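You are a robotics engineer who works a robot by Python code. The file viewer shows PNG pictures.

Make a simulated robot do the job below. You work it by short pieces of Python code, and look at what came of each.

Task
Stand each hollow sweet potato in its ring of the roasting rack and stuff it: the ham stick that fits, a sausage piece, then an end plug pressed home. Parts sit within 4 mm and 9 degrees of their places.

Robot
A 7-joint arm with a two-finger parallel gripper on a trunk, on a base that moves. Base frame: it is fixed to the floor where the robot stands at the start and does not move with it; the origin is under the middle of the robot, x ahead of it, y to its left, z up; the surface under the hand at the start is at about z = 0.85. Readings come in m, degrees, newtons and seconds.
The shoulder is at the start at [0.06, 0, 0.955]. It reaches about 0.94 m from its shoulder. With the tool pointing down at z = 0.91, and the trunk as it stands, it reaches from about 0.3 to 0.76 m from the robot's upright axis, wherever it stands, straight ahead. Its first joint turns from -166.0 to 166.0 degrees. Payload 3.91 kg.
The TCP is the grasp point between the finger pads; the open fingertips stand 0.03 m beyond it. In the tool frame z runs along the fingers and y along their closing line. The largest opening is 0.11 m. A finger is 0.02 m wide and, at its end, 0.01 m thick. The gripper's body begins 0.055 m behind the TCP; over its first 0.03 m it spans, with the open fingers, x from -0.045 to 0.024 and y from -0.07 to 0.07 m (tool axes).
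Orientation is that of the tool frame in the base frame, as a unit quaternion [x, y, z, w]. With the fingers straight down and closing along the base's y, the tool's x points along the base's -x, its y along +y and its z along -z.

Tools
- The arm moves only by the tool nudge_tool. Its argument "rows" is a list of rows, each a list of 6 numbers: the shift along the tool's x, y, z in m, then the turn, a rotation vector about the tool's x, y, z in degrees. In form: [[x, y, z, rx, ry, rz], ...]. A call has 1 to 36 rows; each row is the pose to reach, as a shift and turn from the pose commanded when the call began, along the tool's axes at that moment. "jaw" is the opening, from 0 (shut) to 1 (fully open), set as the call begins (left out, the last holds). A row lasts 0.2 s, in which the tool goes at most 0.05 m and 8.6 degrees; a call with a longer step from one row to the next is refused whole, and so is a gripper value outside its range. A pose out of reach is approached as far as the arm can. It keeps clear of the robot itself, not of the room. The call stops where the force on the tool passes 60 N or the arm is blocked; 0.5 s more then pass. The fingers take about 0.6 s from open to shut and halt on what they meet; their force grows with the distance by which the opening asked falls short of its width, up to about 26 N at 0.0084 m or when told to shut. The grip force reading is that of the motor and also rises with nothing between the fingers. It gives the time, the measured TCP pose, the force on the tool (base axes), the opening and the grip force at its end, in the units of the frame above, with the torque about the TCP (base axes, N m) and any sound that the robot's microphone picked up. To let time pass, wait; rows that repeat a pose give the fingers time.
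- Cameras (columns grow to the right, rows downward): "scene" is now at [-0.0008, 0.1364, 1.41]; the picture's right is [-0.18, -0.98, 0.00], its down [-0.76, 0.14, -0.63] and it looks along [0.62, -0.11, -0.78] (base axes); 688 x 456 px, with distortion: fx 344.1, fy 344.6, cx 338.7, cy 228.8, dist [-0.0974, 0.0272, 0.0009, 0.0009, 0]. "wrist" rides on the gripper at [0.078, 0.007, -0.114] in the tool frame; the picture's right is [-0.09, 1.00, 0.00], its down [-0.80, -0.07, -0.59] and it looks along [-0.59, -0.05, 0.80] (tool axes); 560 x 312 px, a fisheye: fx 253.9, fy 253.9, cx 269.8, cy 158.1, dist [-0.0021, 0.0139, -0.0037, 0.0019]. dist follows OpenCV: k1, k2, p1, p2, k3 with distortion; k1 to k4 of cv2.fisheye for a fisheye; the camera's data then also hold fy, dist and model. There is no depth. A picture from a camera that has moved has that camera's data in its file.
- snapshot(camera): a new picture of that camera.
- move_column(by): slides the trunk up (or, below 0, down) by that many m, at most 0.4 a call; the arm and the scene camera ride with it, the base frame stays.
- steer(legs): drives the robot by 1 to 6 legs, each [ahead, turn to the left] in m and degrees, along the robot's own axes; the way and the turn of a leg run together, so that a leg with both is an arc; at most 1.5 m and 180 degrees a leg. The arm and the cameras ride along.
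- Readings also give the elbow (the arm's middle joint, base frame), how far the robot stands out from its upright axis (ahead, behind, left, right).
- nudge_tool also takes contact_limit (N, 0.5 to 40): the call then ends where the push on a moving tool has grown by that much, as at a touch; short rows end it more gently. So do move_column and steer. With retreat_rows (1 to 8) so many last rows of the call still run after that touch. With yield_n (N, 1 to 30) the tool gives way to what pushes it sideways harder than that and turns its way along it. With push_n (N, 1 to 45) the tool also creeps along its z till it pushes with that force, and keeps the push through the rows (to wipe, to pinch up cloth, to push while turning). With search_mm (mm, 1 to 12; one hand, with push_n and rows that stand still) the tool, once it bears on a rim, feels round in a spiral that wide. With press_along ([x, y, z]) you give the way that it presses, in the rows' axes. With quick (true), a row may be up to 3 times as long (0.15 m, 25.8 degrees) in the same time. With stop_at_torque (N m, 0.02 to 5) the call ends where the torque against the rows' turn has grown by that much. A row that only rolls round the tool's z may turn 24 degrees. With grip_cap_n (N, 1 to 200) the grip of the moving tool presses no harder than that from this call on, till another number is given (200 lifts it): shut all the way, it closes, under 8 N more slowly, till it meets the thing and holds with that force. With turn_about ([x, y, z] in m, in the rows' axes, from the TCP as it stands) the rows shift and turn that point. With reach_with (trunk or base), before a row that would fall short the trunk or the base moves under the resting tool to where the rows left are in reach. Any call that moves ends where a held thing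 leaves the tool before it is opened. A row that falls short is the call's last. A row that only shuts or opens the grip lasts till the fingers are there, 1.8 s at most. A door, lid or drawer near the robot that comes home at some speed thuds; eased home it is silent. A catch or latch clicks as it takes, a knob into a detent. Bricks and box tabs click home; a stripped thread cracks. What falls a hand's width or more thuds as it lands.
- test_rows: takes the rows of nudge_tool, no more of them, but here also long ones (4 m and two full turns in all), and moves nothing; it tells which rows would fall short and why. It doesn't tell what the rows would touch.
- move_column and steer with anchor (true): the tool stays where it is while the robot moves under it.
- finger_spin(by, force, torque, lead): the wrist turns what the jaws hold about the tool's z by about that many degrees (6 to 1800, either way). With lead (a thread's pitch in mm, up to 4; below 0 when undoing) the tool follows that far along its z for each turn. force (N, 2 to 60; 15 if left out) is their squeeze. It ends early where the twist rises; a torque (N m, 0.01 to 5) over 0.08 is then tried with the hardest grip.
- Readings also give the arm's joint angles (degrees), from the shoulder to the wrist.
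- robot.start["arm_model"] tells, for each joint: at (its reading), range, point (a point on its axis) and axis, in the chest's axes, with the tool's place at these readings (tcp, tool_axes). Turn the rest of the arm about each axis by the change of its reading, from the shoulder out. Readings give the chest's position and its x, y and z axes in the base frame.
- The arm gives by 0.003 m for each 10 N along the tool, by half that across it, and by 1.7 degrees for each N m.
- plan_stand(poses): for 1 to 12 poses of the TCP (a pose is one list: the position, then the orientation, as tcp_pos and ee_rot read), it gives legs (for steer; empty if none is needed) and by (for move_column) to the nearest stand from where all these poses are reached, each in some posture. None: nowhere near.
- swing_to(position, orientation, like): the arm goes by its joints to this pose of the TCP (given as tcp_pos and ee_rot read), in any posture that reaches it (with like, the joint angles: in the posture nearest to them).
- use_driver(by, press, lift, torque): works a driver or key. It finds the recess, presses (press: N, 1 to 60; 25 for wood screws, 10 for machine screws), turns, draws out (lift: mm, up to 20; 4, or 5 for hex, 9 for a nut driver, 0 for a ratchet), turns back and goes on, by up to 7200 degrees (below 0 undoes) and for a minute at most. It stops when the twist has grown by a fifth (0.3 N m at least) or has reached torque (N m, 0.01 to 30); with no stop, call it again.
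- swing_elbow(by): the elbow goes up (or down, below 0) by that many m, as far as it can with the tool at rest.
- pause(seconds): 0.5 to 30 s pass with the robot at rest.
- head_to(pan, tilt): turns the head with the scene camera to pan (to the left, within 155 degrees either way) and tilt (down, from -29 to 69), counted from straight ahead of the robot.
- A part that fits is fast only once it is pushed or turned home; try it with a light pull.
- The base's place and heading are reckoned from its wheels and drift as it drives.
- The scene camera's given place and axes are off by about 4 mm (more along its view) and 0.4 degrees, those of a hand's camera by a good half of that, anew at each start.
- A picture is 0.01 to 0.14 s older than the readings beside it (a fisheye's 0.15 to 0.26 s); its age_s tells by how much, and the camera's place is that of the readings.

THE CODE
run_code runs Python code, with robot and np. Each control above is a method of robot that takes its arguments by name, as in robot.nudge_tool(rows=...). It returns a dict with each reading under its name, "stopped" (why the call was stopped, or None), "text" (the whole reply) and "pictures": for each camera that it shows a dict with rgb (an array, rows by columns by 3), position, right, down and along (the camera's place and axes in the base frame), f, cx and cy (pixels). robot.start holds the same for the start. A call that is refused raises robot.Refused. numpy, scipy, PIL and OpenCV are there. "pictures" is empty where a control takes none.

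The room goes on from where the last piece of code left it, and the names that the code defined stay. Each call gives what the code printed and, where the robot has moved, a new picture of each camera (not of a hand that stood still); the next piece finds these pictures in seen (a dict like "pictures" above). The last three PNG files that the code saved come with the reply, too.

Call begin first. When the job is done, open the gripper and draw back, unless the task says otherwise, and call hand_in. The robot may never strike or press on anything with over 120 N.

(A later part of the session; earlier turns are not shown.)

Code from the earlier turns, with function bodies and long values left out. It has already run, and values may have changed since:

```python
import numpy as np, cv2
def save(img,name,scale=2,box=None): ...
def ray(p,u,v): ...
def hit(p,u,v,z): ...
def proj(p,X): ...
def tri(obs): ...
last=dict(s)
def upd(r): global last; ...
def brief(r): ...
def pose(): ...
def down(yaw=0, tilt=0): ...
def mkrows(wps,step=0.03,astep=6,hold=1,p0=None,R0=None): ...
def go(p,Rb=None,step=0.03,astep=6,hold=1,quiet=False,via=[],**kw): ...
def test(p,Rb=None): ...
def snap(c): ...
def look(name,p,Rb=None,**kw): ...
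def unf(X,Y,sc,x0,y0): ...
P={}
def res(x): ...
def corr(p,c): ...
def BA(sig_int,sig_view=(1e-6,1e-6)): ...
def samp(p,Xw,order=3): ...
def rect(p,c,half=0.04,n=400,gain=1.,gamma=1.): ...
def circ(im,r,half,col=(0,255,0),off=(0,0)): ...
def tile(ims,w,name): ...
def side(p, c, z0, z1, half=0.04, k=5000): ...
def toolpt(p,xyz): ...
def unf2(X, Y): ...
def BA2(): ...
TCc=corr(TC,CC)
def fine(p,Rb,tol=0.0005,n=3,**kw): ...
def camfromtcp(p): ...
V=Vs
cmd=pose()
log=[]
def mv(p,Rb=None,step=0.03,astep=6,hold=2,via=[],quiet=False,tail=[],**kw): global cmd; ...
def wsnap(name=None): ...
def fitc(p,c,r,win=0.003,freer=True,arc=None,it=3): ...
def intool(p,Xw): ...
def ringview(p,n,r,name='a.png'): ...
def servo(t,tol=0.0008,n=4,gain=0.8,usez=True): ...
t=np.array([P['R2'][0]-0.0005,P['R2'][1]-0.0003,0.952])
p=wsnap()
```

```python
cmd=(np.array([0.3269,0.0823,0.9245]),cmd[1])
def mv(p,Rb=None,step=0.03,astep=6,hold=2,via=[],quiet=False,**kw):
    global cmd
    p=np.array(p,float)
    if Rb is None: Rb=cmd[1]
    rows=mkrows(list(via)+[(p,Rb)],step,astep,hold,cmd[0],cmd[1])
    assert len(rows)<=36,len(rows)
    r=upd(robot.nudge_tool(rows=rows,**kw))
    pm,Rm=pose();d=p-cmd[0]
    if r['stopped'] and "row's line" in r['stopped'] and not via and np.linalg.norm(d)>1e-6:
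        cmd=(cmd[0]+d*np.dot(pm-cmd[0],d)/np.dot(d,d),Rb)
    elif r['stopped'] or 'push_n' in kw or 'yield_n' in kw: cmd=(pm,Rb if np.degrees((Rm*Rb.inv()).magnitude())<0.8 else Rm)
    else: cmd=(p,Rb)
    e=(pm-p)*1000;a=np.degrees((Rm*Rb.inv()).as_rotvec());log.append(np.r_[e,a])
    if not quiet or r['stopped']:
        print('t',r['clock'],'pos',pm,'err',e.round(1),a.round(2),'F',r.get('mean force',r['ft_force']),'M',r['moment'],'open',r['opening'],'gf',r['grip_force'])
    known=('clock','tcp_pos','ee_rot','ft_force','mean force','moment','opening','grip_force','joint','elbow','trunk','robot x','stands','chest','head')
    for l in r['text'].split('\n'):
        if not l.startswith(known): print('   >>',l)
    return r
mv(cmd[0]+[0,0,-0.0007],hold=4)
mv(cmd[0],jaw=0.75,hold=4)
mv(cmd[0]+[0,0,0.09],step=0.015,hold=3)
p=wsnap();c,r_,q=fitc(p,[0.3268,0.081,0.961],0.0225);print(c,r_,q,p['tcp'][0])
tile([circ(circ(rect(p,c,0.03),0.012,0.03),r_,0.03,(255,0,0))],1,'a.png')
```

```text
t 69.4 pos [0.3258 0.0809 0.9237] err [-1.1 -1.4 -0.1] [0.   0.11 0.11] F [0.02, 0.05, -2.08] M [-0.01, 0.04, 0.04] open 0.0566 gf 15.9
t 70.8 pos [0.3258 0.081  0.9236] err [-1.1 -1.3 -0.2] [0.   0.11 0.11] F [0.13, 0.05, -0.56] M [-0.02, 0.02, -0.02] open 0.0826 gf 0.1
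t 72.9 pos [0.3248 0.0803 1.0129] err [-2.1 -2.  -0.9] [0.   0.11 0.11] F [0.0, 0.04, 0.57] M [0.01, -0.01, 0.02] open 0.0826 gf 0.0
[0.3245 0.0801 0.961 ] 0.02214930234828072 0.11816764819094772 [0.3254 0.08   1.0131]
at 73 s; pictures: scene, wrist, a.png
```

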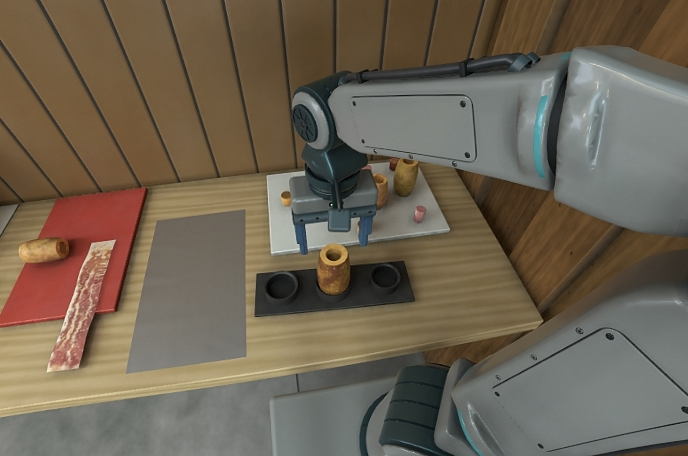

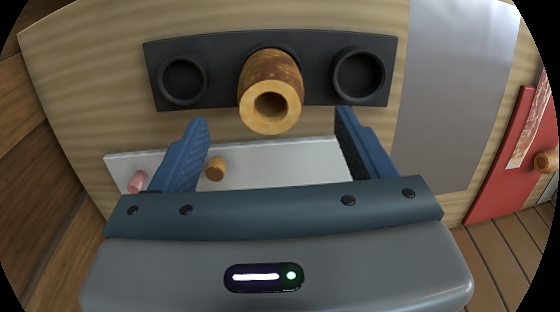

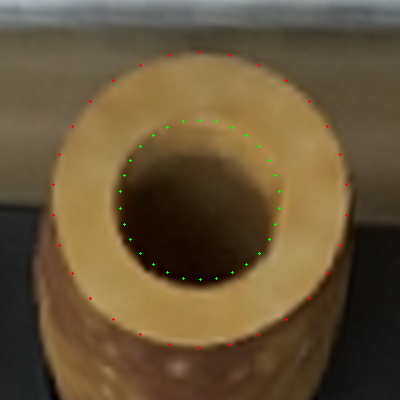

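```python
P['PA']=np.array([0.3257,0.0801,0.9585])
mv([P['PC'][0],P['PC'][1],1.015],down(-30),via=[([0.335,0.08,1.035],down(0))],jaw=0.7,hold=3)
p=wsnap();c,r_,q=fitc(p,P['PC'],0.0192);print(c,r_,q,p['tcp'][0])
tile([circ(circ(rect(p,c,0.03),0.012,0.03),r_,0.03,(255,0,0))],1,'a.png')
```

```text
t 75.9 pos [ 0.5456 -0.1178  1.011 ] err [-1.2 -2.3 -4. ] [ 0.3 -0.2  0.2] F [0.05, -0.42, -0.13] M [-0.05, -0.02, -0.02] open 0.0767 gf 0.0
[ 0.5463 -0.1184  0.9529] 0.020019394493151495 0.2567289770724604 [ 0.5463 -0.1171  1.0108]
at 76 s; pictures: scene, wrist, a.png
```

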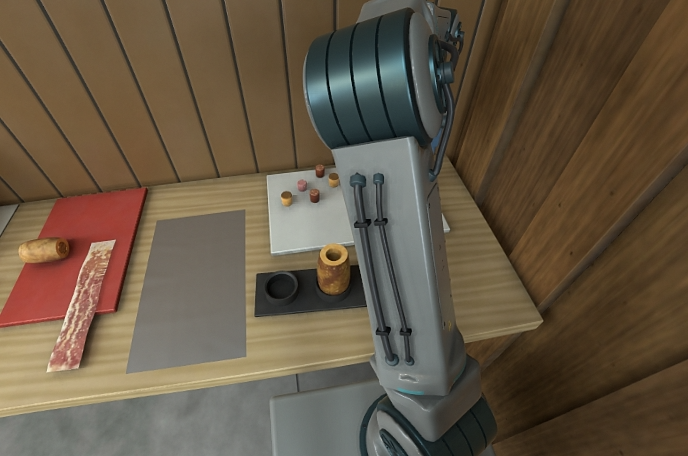

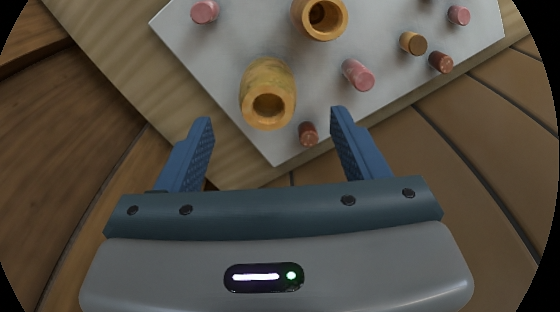

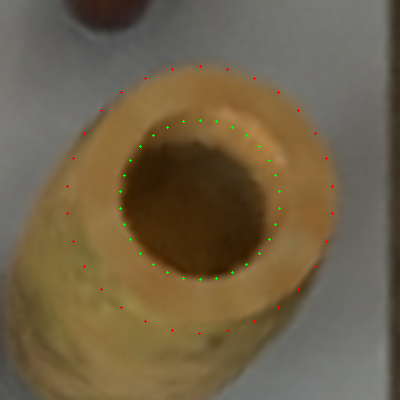

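```python
P['PC']=np.array([0.5472,-0.1190,0.9529])
t=np.r_[P['PC'][:2],0.985]
mv(cmd[0]+t-p['tcp'][0],hold=3);p=servo(t,n=2)
c,r_,q=fitc(p,P['PC'],0.0192,arc=(-150,90),win=0.002);print(c,r_,q,p['tcp'][0])
i1=circ(circ(rect(p,P['PC'],0.03),0.012,0.03),0.0192,0.03,(255,0,0))
mv(cmd[0]+[0,0,-0.063],step=0.02,contact_limit=4)
p=wsnap();print(p['tcp'][0])
tile([i1,circ(circ(rect(p,P['PC'],0.03),0.012,0.03),0.0192,0.03,(255,0,0))],2,'a.png')
save(p['rgb'][::-1,::-1],'b.png',3,(100,60,460,312))
```

```text
t 76.7 pos [ 0.5473 -0.1194  0.9867] err [-0.4 -2.  -2.5] [ 0.3 -0.2  0.2] F [-0.09, -0.47, -0.33] M [0.04, -0.03, -0.02] open 0.0767 gf 0.1
servo 2 left [ 0.3 -0.  -1. ] cmd-target [0.4 2.1 2.2] F [-0.14, 0.47, -0.05]
[ 0.547  -0.1178  0.9529] 0.01950014050127846 0.17122482731101268 [ 0.5469 -0.119   0.986 ]
t 81.7 pos [ 0.5459 -0.1195  0.9237] err [-1.7 -2.6 -0.5] [ 0.3 -0.2  0.2] F [0.05, 0.16, 0.12] M [0.01, 0.02, 0.01] open 0.0767 gf 0.0
[ 0.546  -0.1188  0.9238]
at 82 s; pictures: scene, wrist, a.png, b.png
```

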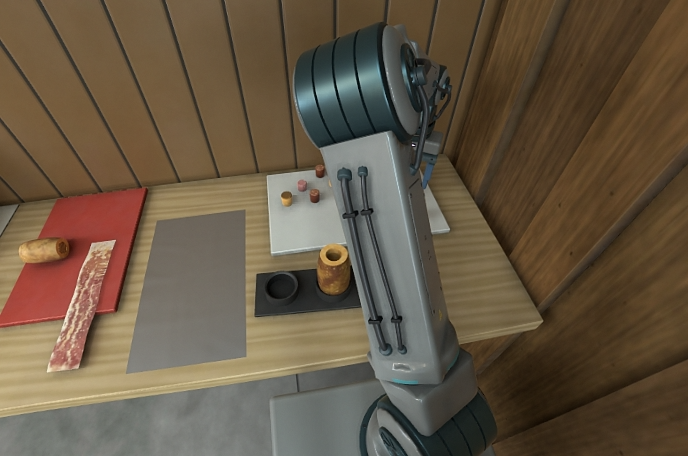

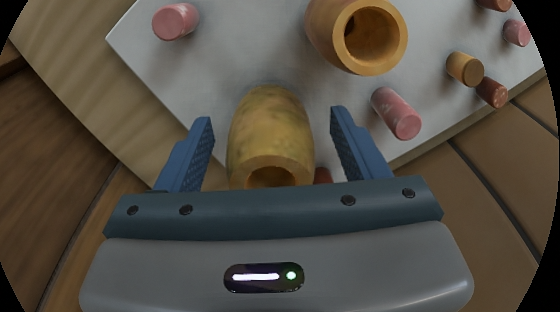

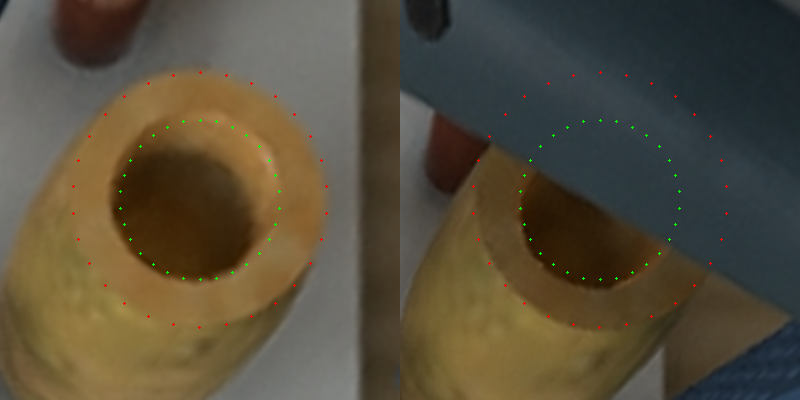

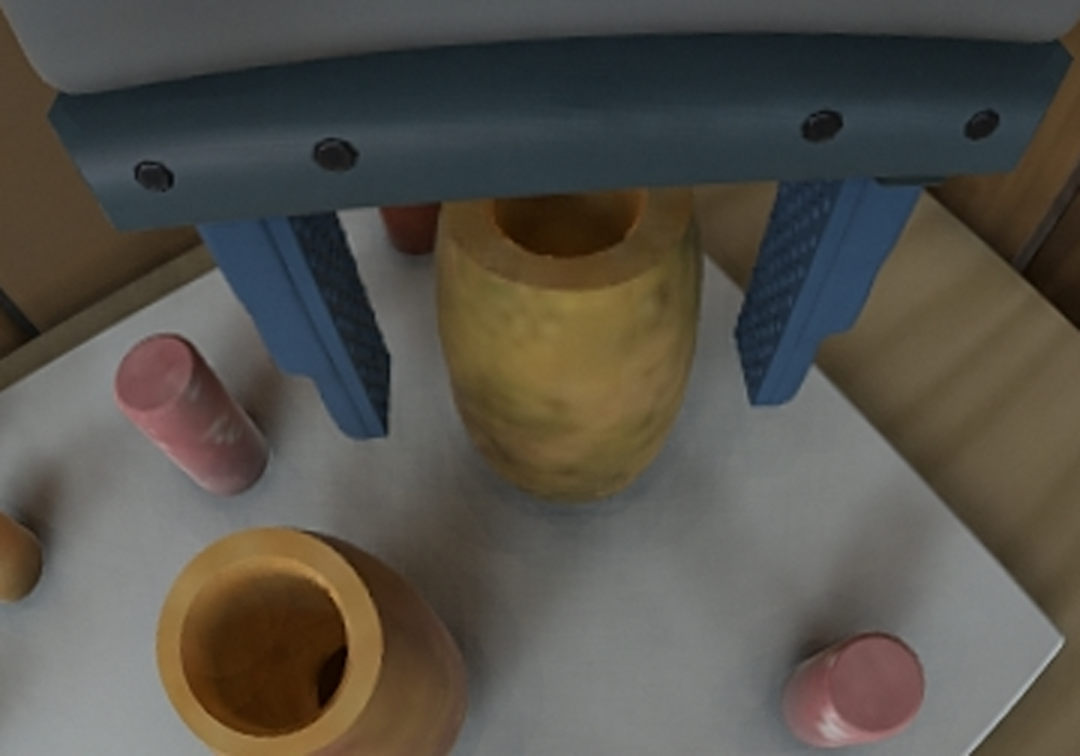

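```python
mv(cmd[0]+[0.0005,0,-0.001],hold=2)
mv(cmd[0],jaw=0.0,grip_cap_n=18,hold=5)
p=wsnap();zgrip=p['tcp'][0][2]
c,r_,q=fitc(p,P['PC'],0.0131,freer=False,arc=(90,210),win=0.002);print(c,r_,q,intool(p,c)*1000,p['tcp'][0]);off=intool(p,c)
mv(cmd[0]+[0,0,0.125],step=0.02,hold=3)
if last['opening']>0.04:
    mv([P['R1'][0],P['R1'][1],1.045],down(0),step=0.025,hold=2)
    mv([P['R1'][0],P['R1'][1],0.985],down(0),step=0.02,hold=3)
p=wsnap();c,r_,q=fitc(p,p['tcp'][0]+p['tcp'][1].apply(off),0.0131,freer=False,arc=(120,240),win=0.002);print(c,r_,q,intool(p,c)*1000,p['tcp'][0]);off=intool(p,c)
ringview(p,'R1',0.0255)
```

```text
t 82.4 pos [ 0.5459 -0.1171  0.9227] err [-2.2 -0.2 -0.5] [ 0.3 -0.2  0.2] F [0.35, 0.16, 0.04] M [0.03, 0.01, 0.03] open 0.0767 gf 0.1
t 84.6 pos [ 0.546  -0.1175  0.9225] err [-2.1 -0.6 -0.7] [ 0.3 -0.2  0.2] F [0.01, 0.08, -0.06] M [-0.01, 0.04, 0.0] open 0.0511 gf 16.0
[ 0.5471 -0.1183  0.9529] 0.013099178494724454 0.13222071602576024 [ -1.439   -0.0375 -30.031 ] [ 0.546  -0.1174  0.9229]
t 86.7 pos [ 0.5463 -0.1189  1.0467] err [-1.8 -2.  -1.5] [ 0.3 -0.2  0.2] F [0.36, 0.33, -1.14] M [0.05, -0.02, 0.02] open 0.0511 gf 15.4
t 90.2 pos [0.3308 0.1734 1.0445] err [-1.5 -1.3 -0.5] [ 0.    0.23 -0.11] F [-0.22, 0.29, -1.47] M [-0.05, -0.01, -0.03] open 0.0511 gf 15.7
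t 91.5 pos [0.331  0.1734 0.9842] err [-1.3 -1.3 -0.8] [ 0.    0.23 -0.23] F [0.15, 0.24, -1.47] M [0.0, -0.01, 0.0] open 0.0511 gf 15.3
[0.3323 0.1739 1.0143] 0.013098946010909081 0.1535976440566459 [ -1.591    0.3282 -30.0314] [0.3306 0.1736 0.9843]
at 92 s; pictures: scene, wrist, a.png
```

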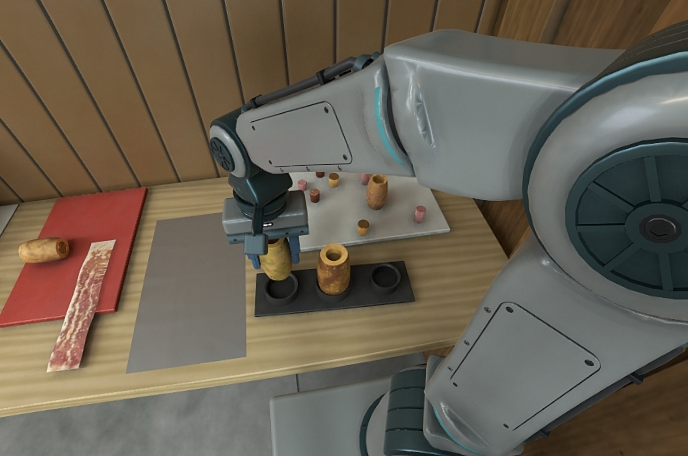

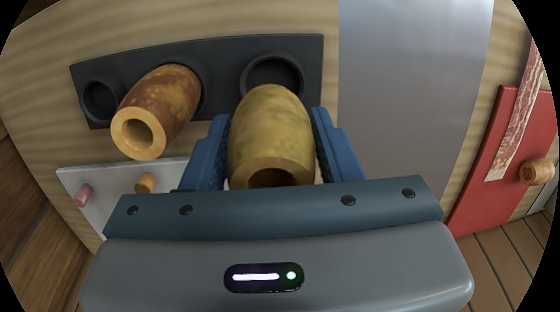

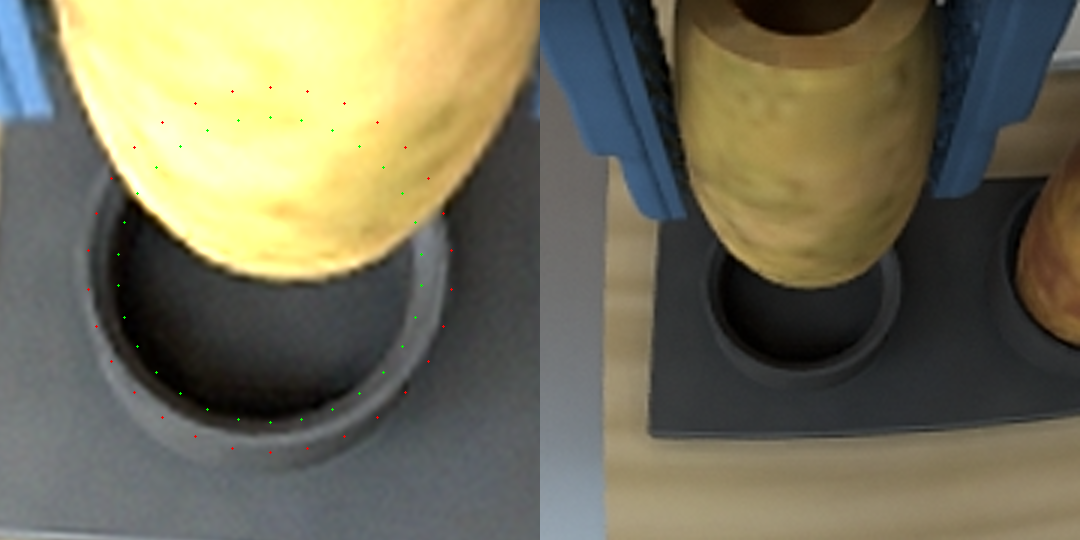

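```python
t=np.array([0.3317,0.1751,0.946])
mv(cmd[0]+(t-p['tcp'][0]),step=0.012,hold=3)
p=servo(t)
mv(cmd[0]+[0,0,-0.018],step=0.003,contact_limit=3)
p=wsnap();print(p['tcp'][0]);ringview(p,'R1',0.0255)
if not last['stopped']:
    mv(cmd[0]+[0,0,-0.012],step=0.001,contact_limit=3)
    p=wsnap();print(p['tcp'][0]);ringview(p,'R1',0.0255,'b.png')
```

```text
t 93.0 pos [0.3311 0.1753 0.945 ] err [-2.2 -1.  -1.7] [ 0.    0.23 -0.23] F [0.21, 0.22, -1.24] M [0.0, 0.04, -0.03] open 0.0511 gf 16.0
servo 0 left [-0.5 -0.2  0.5] cmd-target [1.6 1.2 0.7] F [0.21, 0.22, -1.24]
t 95.0 pos [0.3321 0.1742 0.9289] err [-1.2 -2.1  0.2] [ 0.11  0.23 -0.11] F [-0.86, 1.01, -1.19] M [0.06, 0.04, 0.03] open 0.0511 gf 15.9
[0.3327 0.1744 0.9287]
t 96.3 pos [0.3316 0.1756 0.9259] err [-1.7 -0.7  9.2] [ 0.11  0.46 -0.11] F [-2.3, 0.0, -1.7] M [0.05, 0.11, -0.04] open 0.0511 gf 15.4
   >> stopped in row 4: the force on the tool changed by as much as was asked; the commanded pose now lies on the row's line, as far along as the tool got
[0.3319 0.1754 0.9264]
at 96 s; pictures: scene, wrist, a.png, b.png
```

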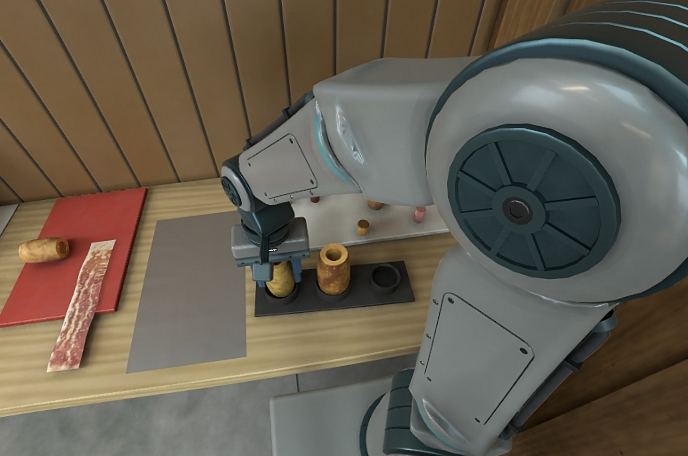

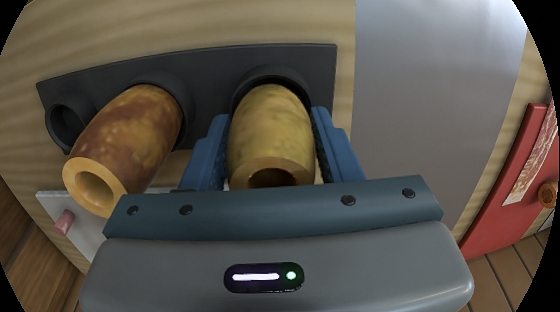

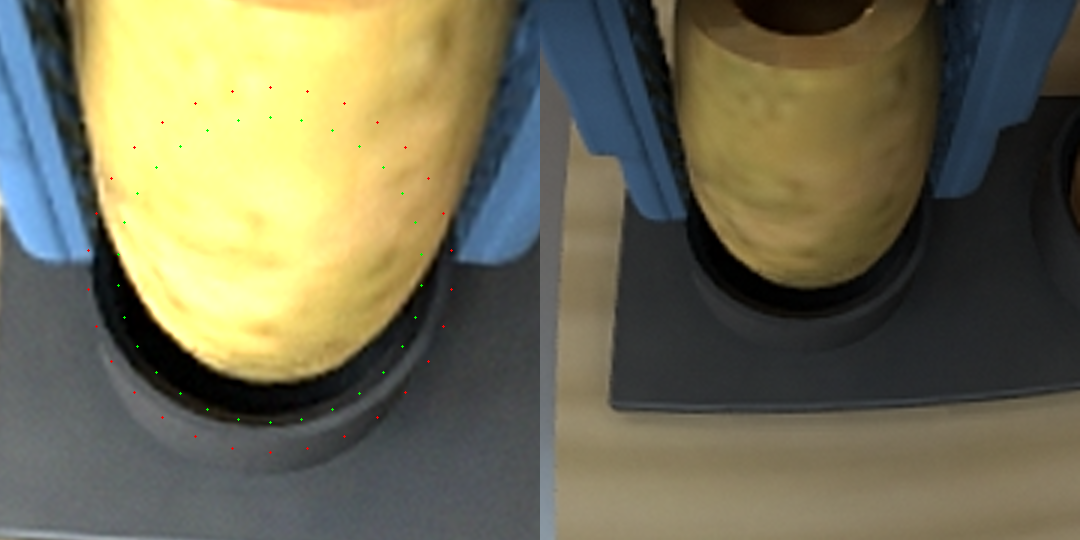

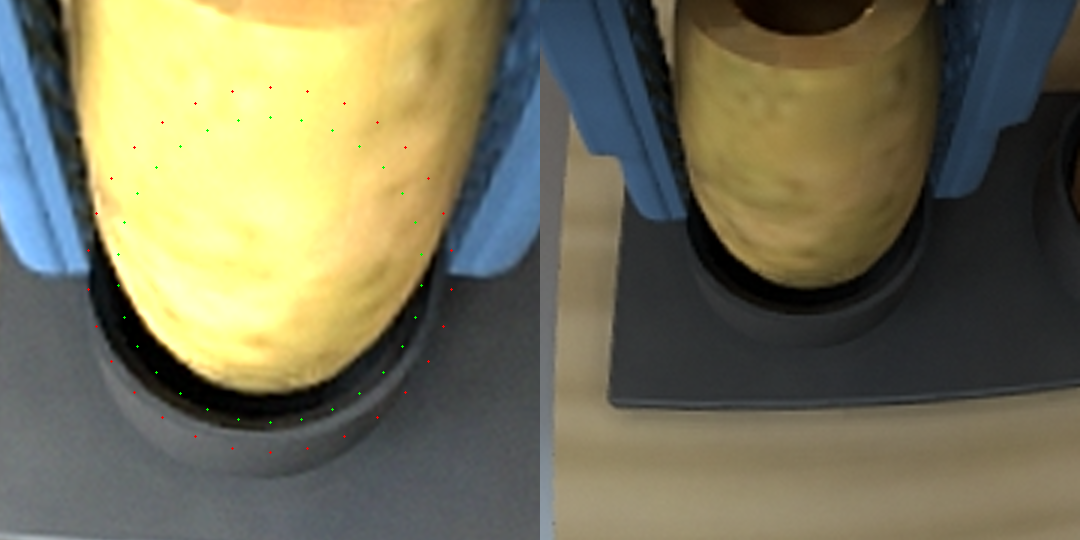

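```python
mv(cmd[0]+[-0.0016,0.0002,0],hold=5)
mv(cmd[0]+[0,0,-0.010],step=0.001,contact_limit=3.5,hold=3)
p=wsnap();print(p['tcp'][0]);ringview(p,'R1',0.0255,'b.png')
```

```text
t 97.5 pos [0.3312 0.1755 0.9285] err [-0.5 -1.   2.6] [ 0.11  0.11 -0.23] F [0.09, 0.02, -1.39] M [-0.02, 0.01, 0.0] open 0.0511 gf 15.6
t 100.4 pos [0.3297 0.1745 0.9183] err [-2.  -2.   2.4] [ 0.11  0.11 -0.11] F [-0.8, 0.0, -1.3] M [0.0, 0.0, -0.01] open 0.0511 gf 15.5
   >> stopped in row 12: the force on the tool changed by as much as was asked; the commanded pose now lies on the row's line, as far along as the tool got
[0.3302 0.1747 0.9183]
at 100 s; pictures: scene, wrist, b.png
```

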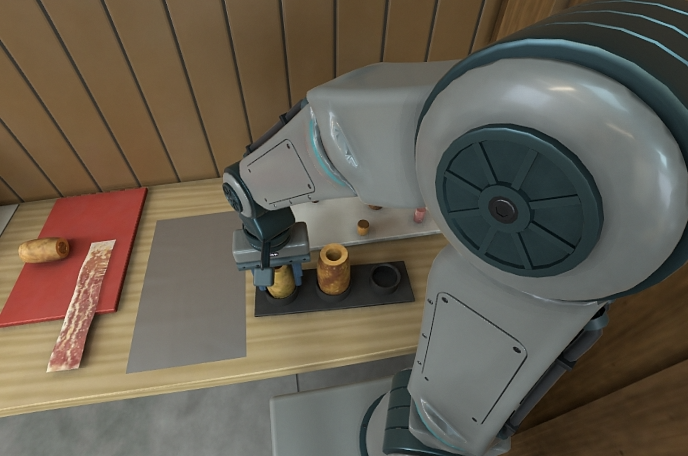

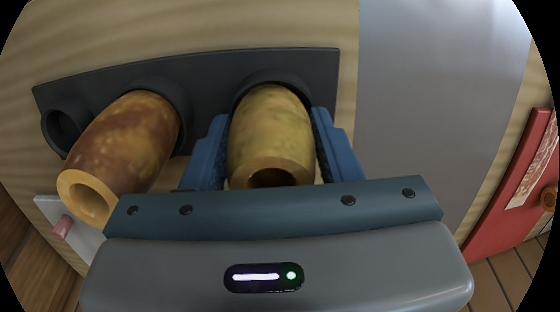

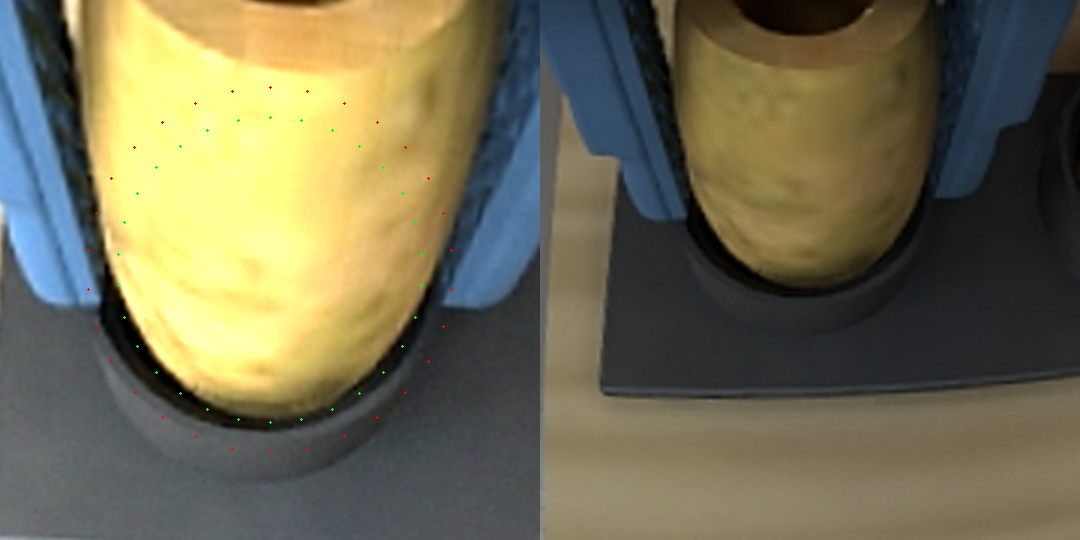

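```python
mv(cmd[0]+[-0.0004,0,-0.0012],hold=4)
mv(cmd[0],jaw=0.66,hold=4)
mv(cmd[0]+[0,0,0.095],step=0.015,hold=3)
p=wsnap('x2');c,r_,q=fitc(p,[0.332,0.175,0.949],0.0195,arc=(-120,120));print(c,r_,q,p['tcp'][0])
i1=circ(circ(rect(p,c,0.03),0.013,0.03),r_,0.03,(255,0,0));P['PC']=c
c,r_,q=fitc(p,P['PA'],0.0225);print('PA',c,r_,q)
mv([P['PB'][0],P['PB'][1],1.0],down(0),via=[([0.34,0.17,1.035],down(0)),([0.45,0.03,1.03],down(0))],jaw=0.65,hold=3)
p=wsnap();c,r_,q=fitc(p,P['PB'],0.017,arc=(-120,120));print(c,r_,q,p['tcp'][0])
tile([i1,circ(circ(rect(p,c,0.03),0.013,0.03),r_,0.03,(255,0,0))],2,'a.png')
save(V['x2']['rgb'][::-1,::-1],'b.png',3,(100,100,460,312))
```

```text
t 101.5 pos [0.3295 0.1744 0.9182] err [-1.8 -2.1  1.1] [ 0.23  0.11 -0.23] F [-0.48, -0.49, 2.89] M [0.02, -0.03, 0.0] open 0.0511 gf 16.0
t 103.3 pos [0.3296 0.1745 0.9181] err [-1.7 -2.   1. ] [ 0.11  0.11 -0.23] F [0.11, 0.0, 0.2] M [0.02, 0.03, -0.01] open 0.073 gf 0.1
t 105.4 pos [0.3311 0.1733 1.0119] err [-0.2 -3.2 -0.2] [ 0.11  0.11 -0.23] F [-0.15, 0.24, -0.02] M [-0.03, 0.02, 0.03] open 0.073 gf 0.0
[0.3312 0.1738 0.949 ] 0.01953025105917397 0.16374864471125142 [0.3305 0.1732 1.0115]
PA [0.3257 0.0794 0.9585] 0.022458510852691595 0.14238583166239918
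t 108.3 pos [ 0.5126 -0.0465  0.9982] err [-2.6 -2.6 -1.8] [ 0.11  0.11 -0.11] F [0.07, -0.25, -0.36] M [0.03, 0.0, 0.03] open 0.0719 gf 0.1
[ 0.5163 -0.0459  0.9374] 0.017096017402678382 0.14269974974497537 [ 0.5137 -0.0472  0.9983]
at 108 s; pictures: scene, wrist, a.png, b.png
```

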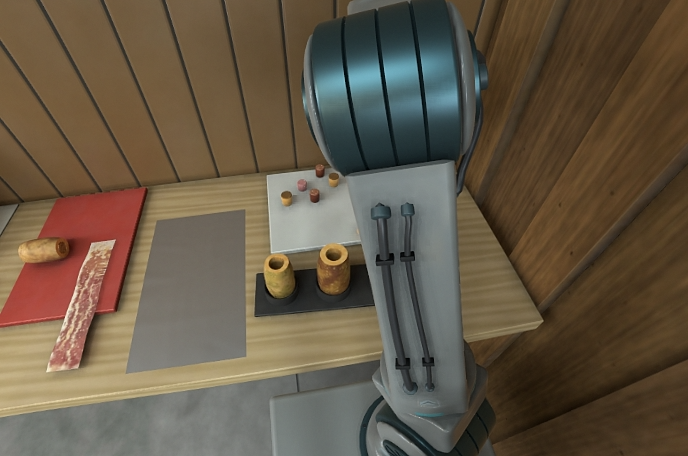

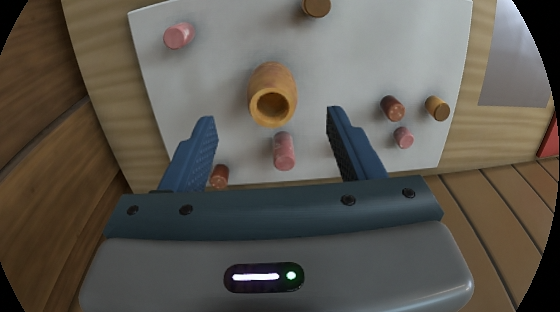

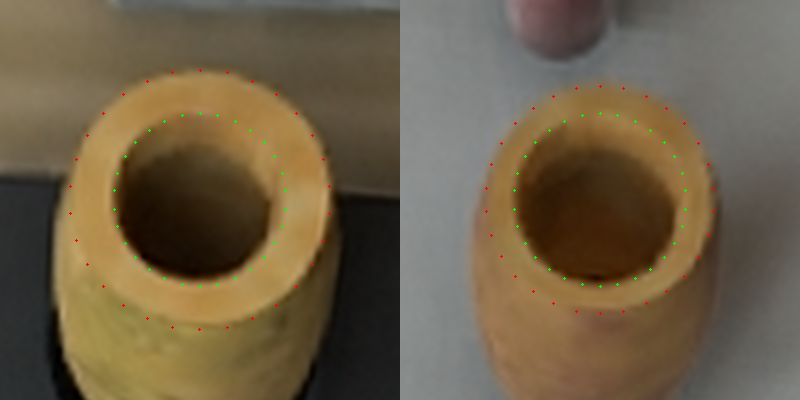

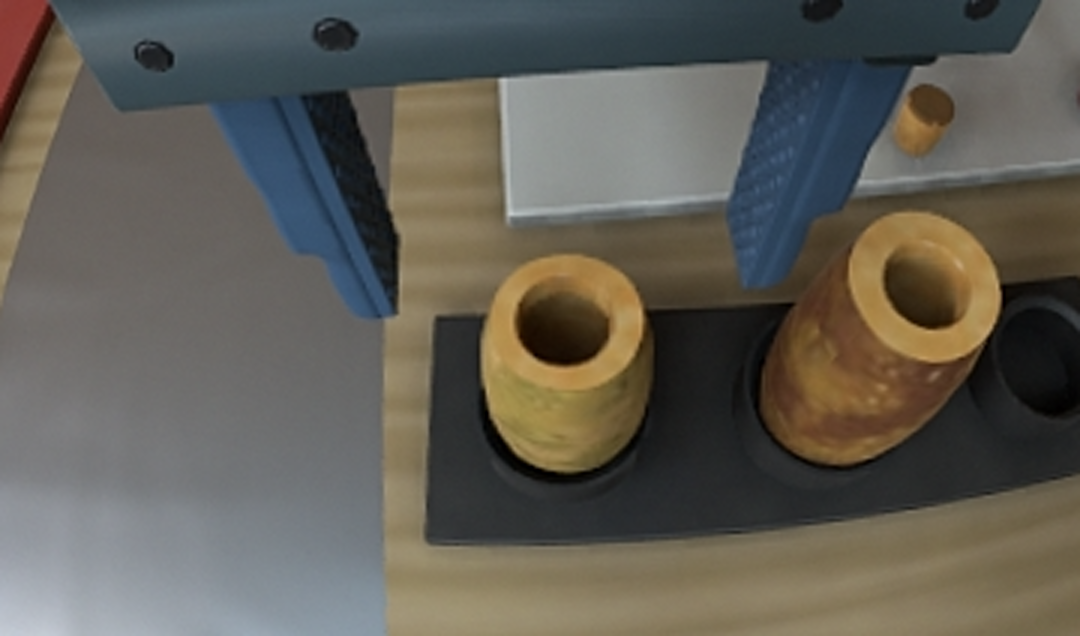

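```python
P['PB']=c.copy()
t=np.r_[P['PB'][:2],0.97]
mv(cmd[0]+t-p['tcp'][0],hold=3)
p=wsnap();c,r_,q=fitc(p,P['PB'],0.017,arc=(-120,120));print(c,r_,q,p['tcp'][0])
P['PB']=(P['PB']+c)/2
t=np.r_[c[:2],0.920]
mv(cmd[0]+t-p['tcp'][0],step=0.02,contact_limit=4)
p=wsnap();c,r_,q=fitc(p,P['PB'],0.0131,freer=False,arc=(100,260),win=0.002);print(c,r_,q,intool(p,c)*1000,p['tcp'][0])
tile([circ(circ(rect(p,c,0.03),0.013,0.03),0.017,0.03,(255,0,0))],1,'a.png')
```

```text
t 109.2 pos [ 0.5144 -0.0447  0.9688] err [-3.5 -2.1 -2.9] [ 0.11  0.11 -0.11] F [0.26, 0.31, -0.41] M [0.0, 0.01, -0.01] open 0.0719 gf 0.1
[ 0.5139 -0.0455  0.9374] 0.016838126746677003 0.12709959431335405 [ 0.5138 -0.0444  0.9694]
t 111.7 pos [ 0.5166 -0.046   0.9216] err [-1.4 -2.3 -0.8] [ 0.11  0.11 -0.11] F [-0.13, -0.18, 0.14] M [-0.01, 0.03, -0.01] open 0.0719 gf 0.1
[ 0.5142 -0.046   0.9374] 0.011485862101248225 0.10654686768866191 [  2.7229   0.1457 -15.9481] [ 0.5169 -0.0461  0.9214]
at 112 s; pictures: scene, wrist, a.png
```

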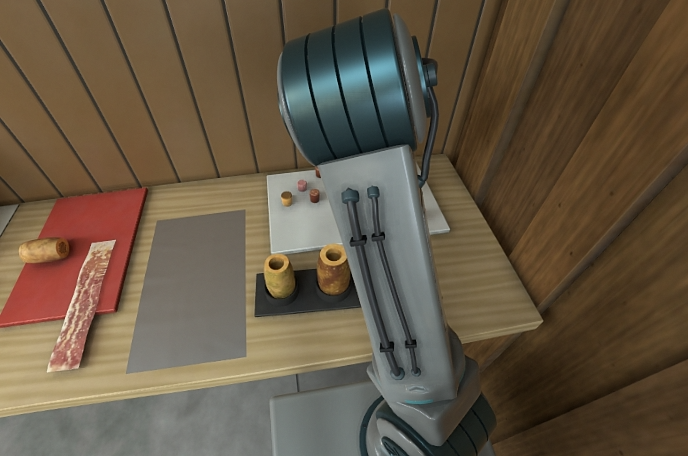

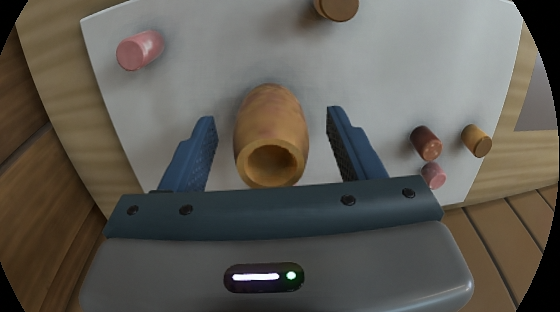

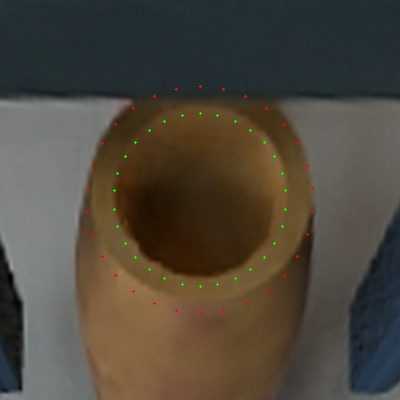

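```python
mv(cmd[0]+[-0.0012,0,-0.001],hold=2)
mv(cmd[0],jaw=0.0,grip_cap_n=18,hold=5)
p=wsnap();zgrip=p['tcp'][0][2];print(p['tcp'][0])
i1=circ(circ(rect(p,np.r_[p['tcp'][0][:2],0.9374],0.03),0.013,0.03),0.017,0.03,(255,0,0))
mv(cmd[0]+[0,0,0.08],step=0.02,hold=3)
if last['opening']>0.035:
    mv([P['R3'][0],P['R3'][1],1.0],down(0),step=0.025,hold=2)
    mv([P['R3'][0],P['R3'][1],0.98],down(0),step=0.02,hold=3)
p=wsnap();print(p['tcp'][0])
tile([i1,circ(circ(rect(p,p['tcp'][0]+[0,0,0.9374-zgrip],0.03),0.013,0.03),0.017,0.03,(255,0,0))],2,'b.png')
ringview(p,'R3',0.023)
```

```text
t 112.4 pos [ 0.5153 -0.0464  0.9204] err [-1.5 -2.7 -1. ] [ 0.11  0.11 -0.11] F [-0.41, -0.4, -0.33] M [-0.01, 0.02, 0.01] open 0.0719 gf 0.0
t 114.8 pos [ 0.5154 -0.0469  0.9203] err [-1.4 -3.2 -1.1] [ 0.11  0.11 -0.11] F [0.0, 0.3, 0.24] M [-0.02, 0.05, 0.02] open 0.0436 gf 16.3
[ 0.5153 -0.0469  0.9202]
t 116.5 pos [ 0.5162 -0.0454  1.    ] err [-0.6 -1.7 -1.4] [ 0.11  0.11 -0.11] F [-0.24, 0.12, -0.67] M [0.02, 0.0, 0.01] open 0.0436 gf 16.9
t 118.6 pos [ 0.319  -0.016   1.0002] err [-2.3 -1.8  0.2] [ 0.11  0.11 -0.11] F [-0.92, -0.11, -0.82] M [0.0, 0.01, -0.02] open 0.0436 gf 16.7
t 119.7 pos [ 0.3199 -0.0171  0.9804] err [-1.4 -2.9  0.4] [ 0.11  0.11 -0.11] F [0.05, -0.1, -1.01] M [0.03, -0.03, -0.04] open 0.0436 gf 17.2
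[ 0.32   -0.0171  0.9797]
at 120 s; pictures: scene, wrist, b.png, a.png
```

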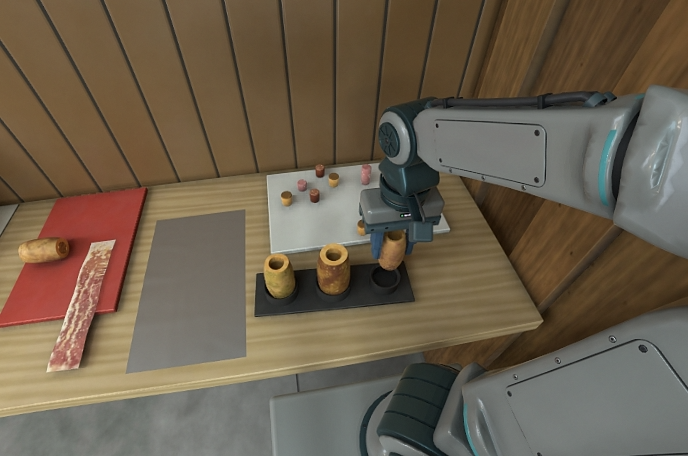

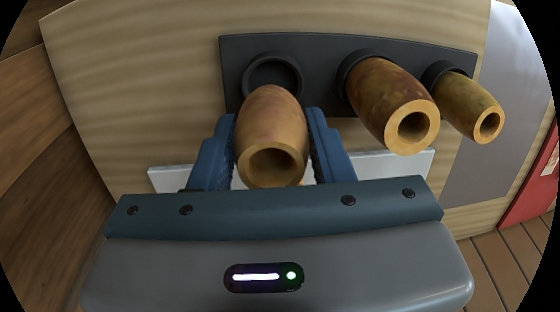

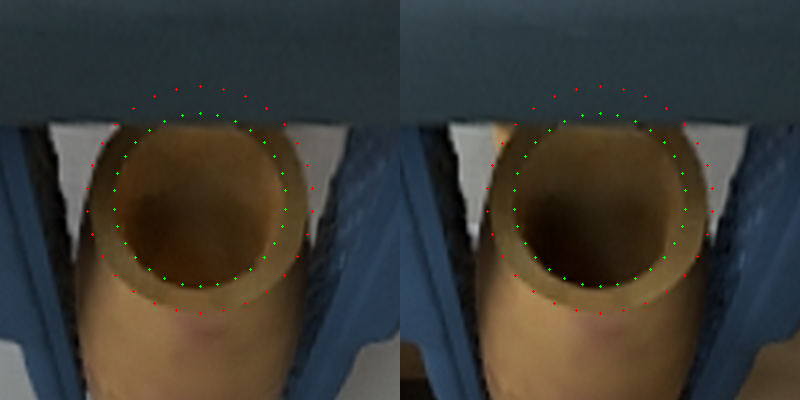

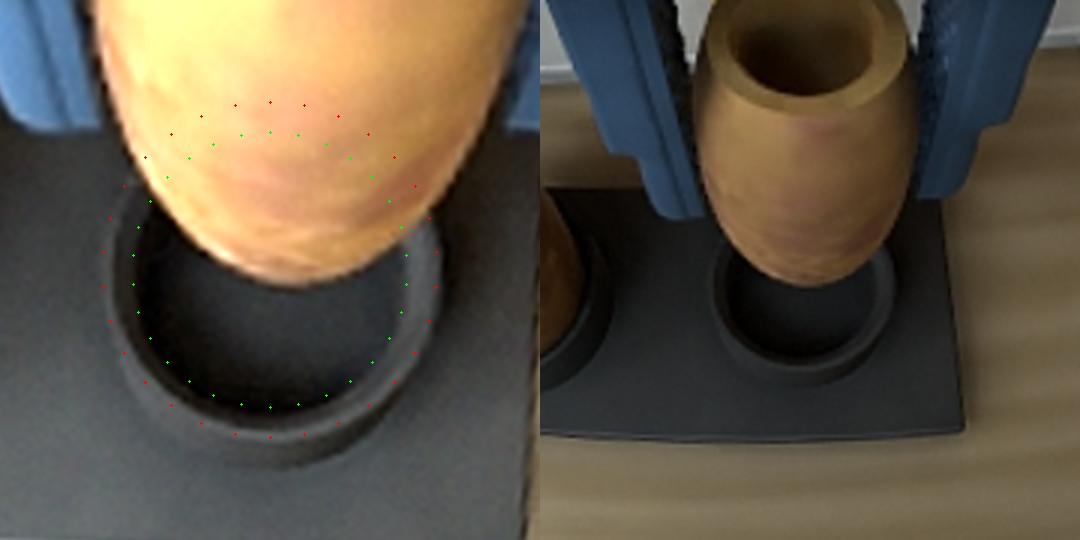

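```python
print(last['elbow'],last['stands out'],last['joint angles'])
t=np.array([0.3205,-0.0150,0.943])
mv(cmd[0]+(t-p['tcp'][0]),step=0.012,hold=3)
p=servo(t)
mv(cmd[0]+[0,0,-0.018],step=0.003,contact_limit=3)
p=wsnap();print(p['tcp'][0]);ringview(p,'R3',0.023)
if not last['stopped']:
    mv(cmd[0]+[0,0,-0.012],step=0.001,contact_limit=3,hold=3)
    p=wsnap();print(p['tcp'][0]);ringview(p,'R3',0.023,'b.png')
print(last['elbow'],last['stands out'],last['joint angles'])
```

```text
[0.0084, -0.0988, 1.3189] [0.372, 0.25, 0.258, 0.258] [-49.3, -21.3, -42.2, 135.3, -15.9, 61.9, 16.9]
t 121.2 pos [ 0.3192 -0.0149  0.944 ] err [-2.7 -2.8  0.7] [ 0.11  0.11 -0.11] F [0.23, -0.14, -0.75] M [-0.02, 0.01, -0.02] open 0.0436 gf 17.2
servo 0 left [-0.  -0.7 -0.4] cmd-target [1.4 2.9 0.3] F [0.23, -0.14, -0.75]
t 123.2 pos [ 0.3198 -0.0137  0.9245] err [-2.1 -1.6 -0.8] [ 0.11  0.11 -0.11] F [0.23, -0.14, -1.03] M [-0.01, -0.04, -0.01] open 0.0436 gf 16.5
[ 0.3196 -0.0138  0.9239]
t 125.8 pos [ 0.3187 -0.0138  0.9163] err [-3.2 -1.7  3. ] [ 0.11  0.11 -0.11] F [-0.2, -0.4, -0.4] M [0.0, 0.0, -0.03] open 0.0436 gf 17.1
   >> stopped in row 11: the force on the tool changed by as much as was asked; the commanded pose now lies on the row's line, as far along as the tool got
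[ 0.3194 -0.0137  0.9162]
[0.0411, -0.067, 1.3302] [0.373, 0.25, 0.258, 0.258] [-50.3, -13.5, -47.8, 142.2, -13.3, 47.8, 12.5]
at 126 s; pictures: scene, wrist, a.png, b.png
```

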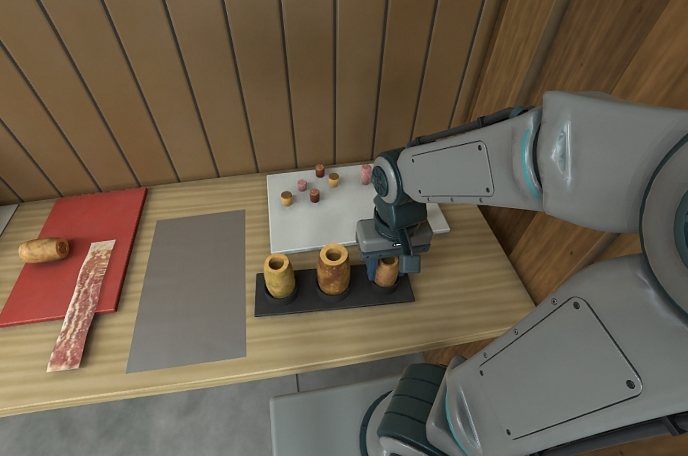

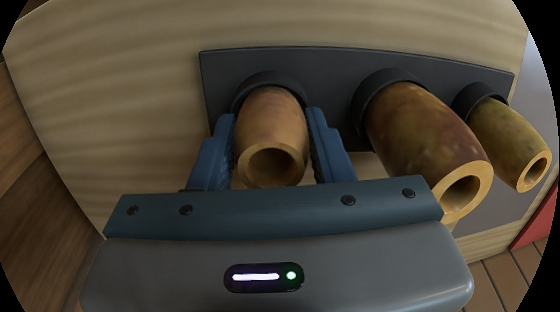

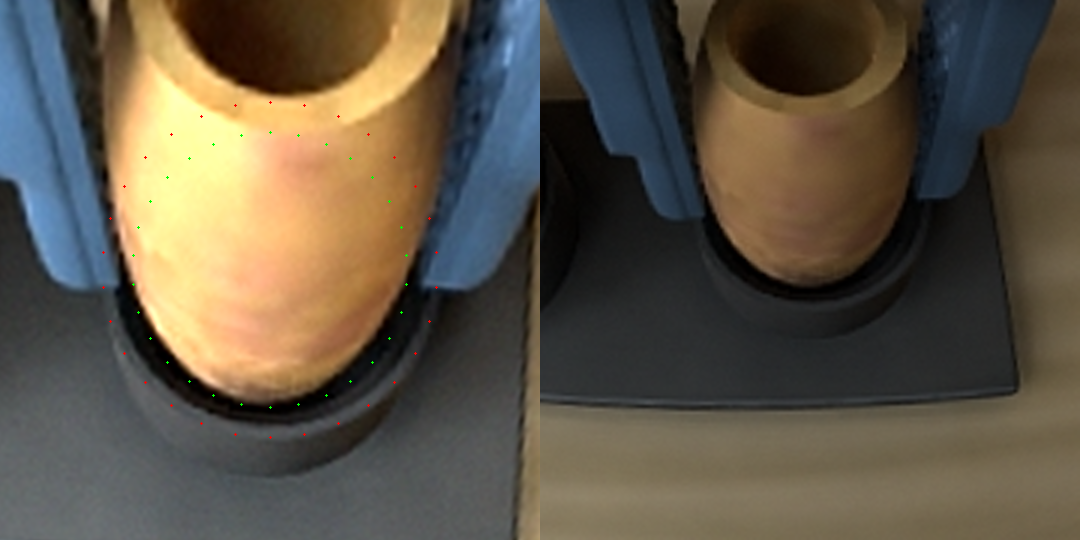

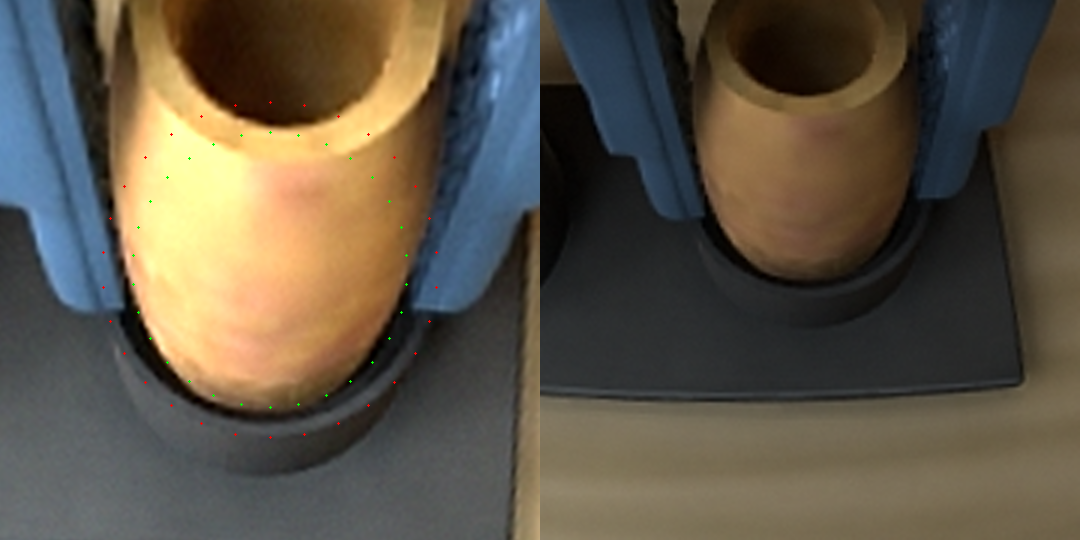

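```python
mv(cmd[0]+[0.0004,0,-0.0005],hold=3)
mv(cmd[0],jaw=0.58,hold=4)
mv(cmd[0]+[0,0,0.10],step=0.015,hold=3)
p=wsnap('x3');c,r_,q=fitc(p,[0.3195,-0.014,0.9335],0.017,arc=(-120,120));print(c,r_,q,p['tcp'][0]);P['PB']=c
Rt=down(0,-18)
def camat(cp,Rb): return np.array(cp)-Rb.apply(TCc['position'])
ims=[]
for n in ['PB','PA','PC']:
    t=camat([P[n][0],P[n][1],1.12],Rt);print(t)
    mv(t,Rt,hold=3,jaw=1.0)
    p=wsnap('in'+n);ims.append(circ(rect(p,P[n],0.025,500,gain=1.6,gamma=0.6),0.013,0.025))
tile(ims,3,'a.png')
```

```text
t 126.7 pos [ 0.3186 -0.0138  0.9163] err [-3.7 -1.7  0.5] [ 0.11  0.11 -0.11] F [0.38, -0.09, -0.04] M [-0.02, -0.01, 0.02] open 0.0436 gf 16.7
t 128.1 pos [ 0.3186 -0.0137  0.9163] err [-3.7 -1.6  0.5] [ 0.11  0.11 -0.11] F [0.36, -0.12, -0.07] M [0.01, 0.0, 0.0] open 0.0635 gf 0.0
t 130.2 pos [ 0.3203 -0.0132  1.0148] err [-2.  -1.1 -1. ] [ 0.11  0.11 -0.11] F [-0.02, -0.07, 0.43] M [-0.01, 0.0, -0.01] open 0.0635 gf 0.0
[ 0.3188 -0.0128  0.9335] 0.017302312356768174 0.14892437611354514 [ 0.3202 -0.0135  1.0144]
[ 0.3577 -0.0189  0.9878]
t 131.7 pos [ 0.3566 -0.02    0.9864] err [-1.1 -1.1 -1.4] [ 0.32  0.06 -0.17] F [-0.36, 0.22, 0.46] M [0.0, 0.01, 0.01] open 0.1098 gf 0.1
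[0.3646 0.0739 0.9878]
t 133.2 pos [0.3641 0.0717 0.9859] err [-0.5 -2.2 -1.9] [ 0.34  0.06 -0.05] F [0.21, 0.34, 0.1] M [0.0, 0.01, 0.0] open 0.1098 gf 0.1
[0.3701 0.1676 0.9878]
t 134.7 pos [0.3686 0.1653 0.9875] err [-1.5 -2.3 -0.3] [ 0.32  0.06 -0.17] F [0.27, 0.35, 0.32] M [0.0, -0.01, -0.02] open 0.1098 gf 0.1
at 135 s; pictures: scene, wrist, a.png
```

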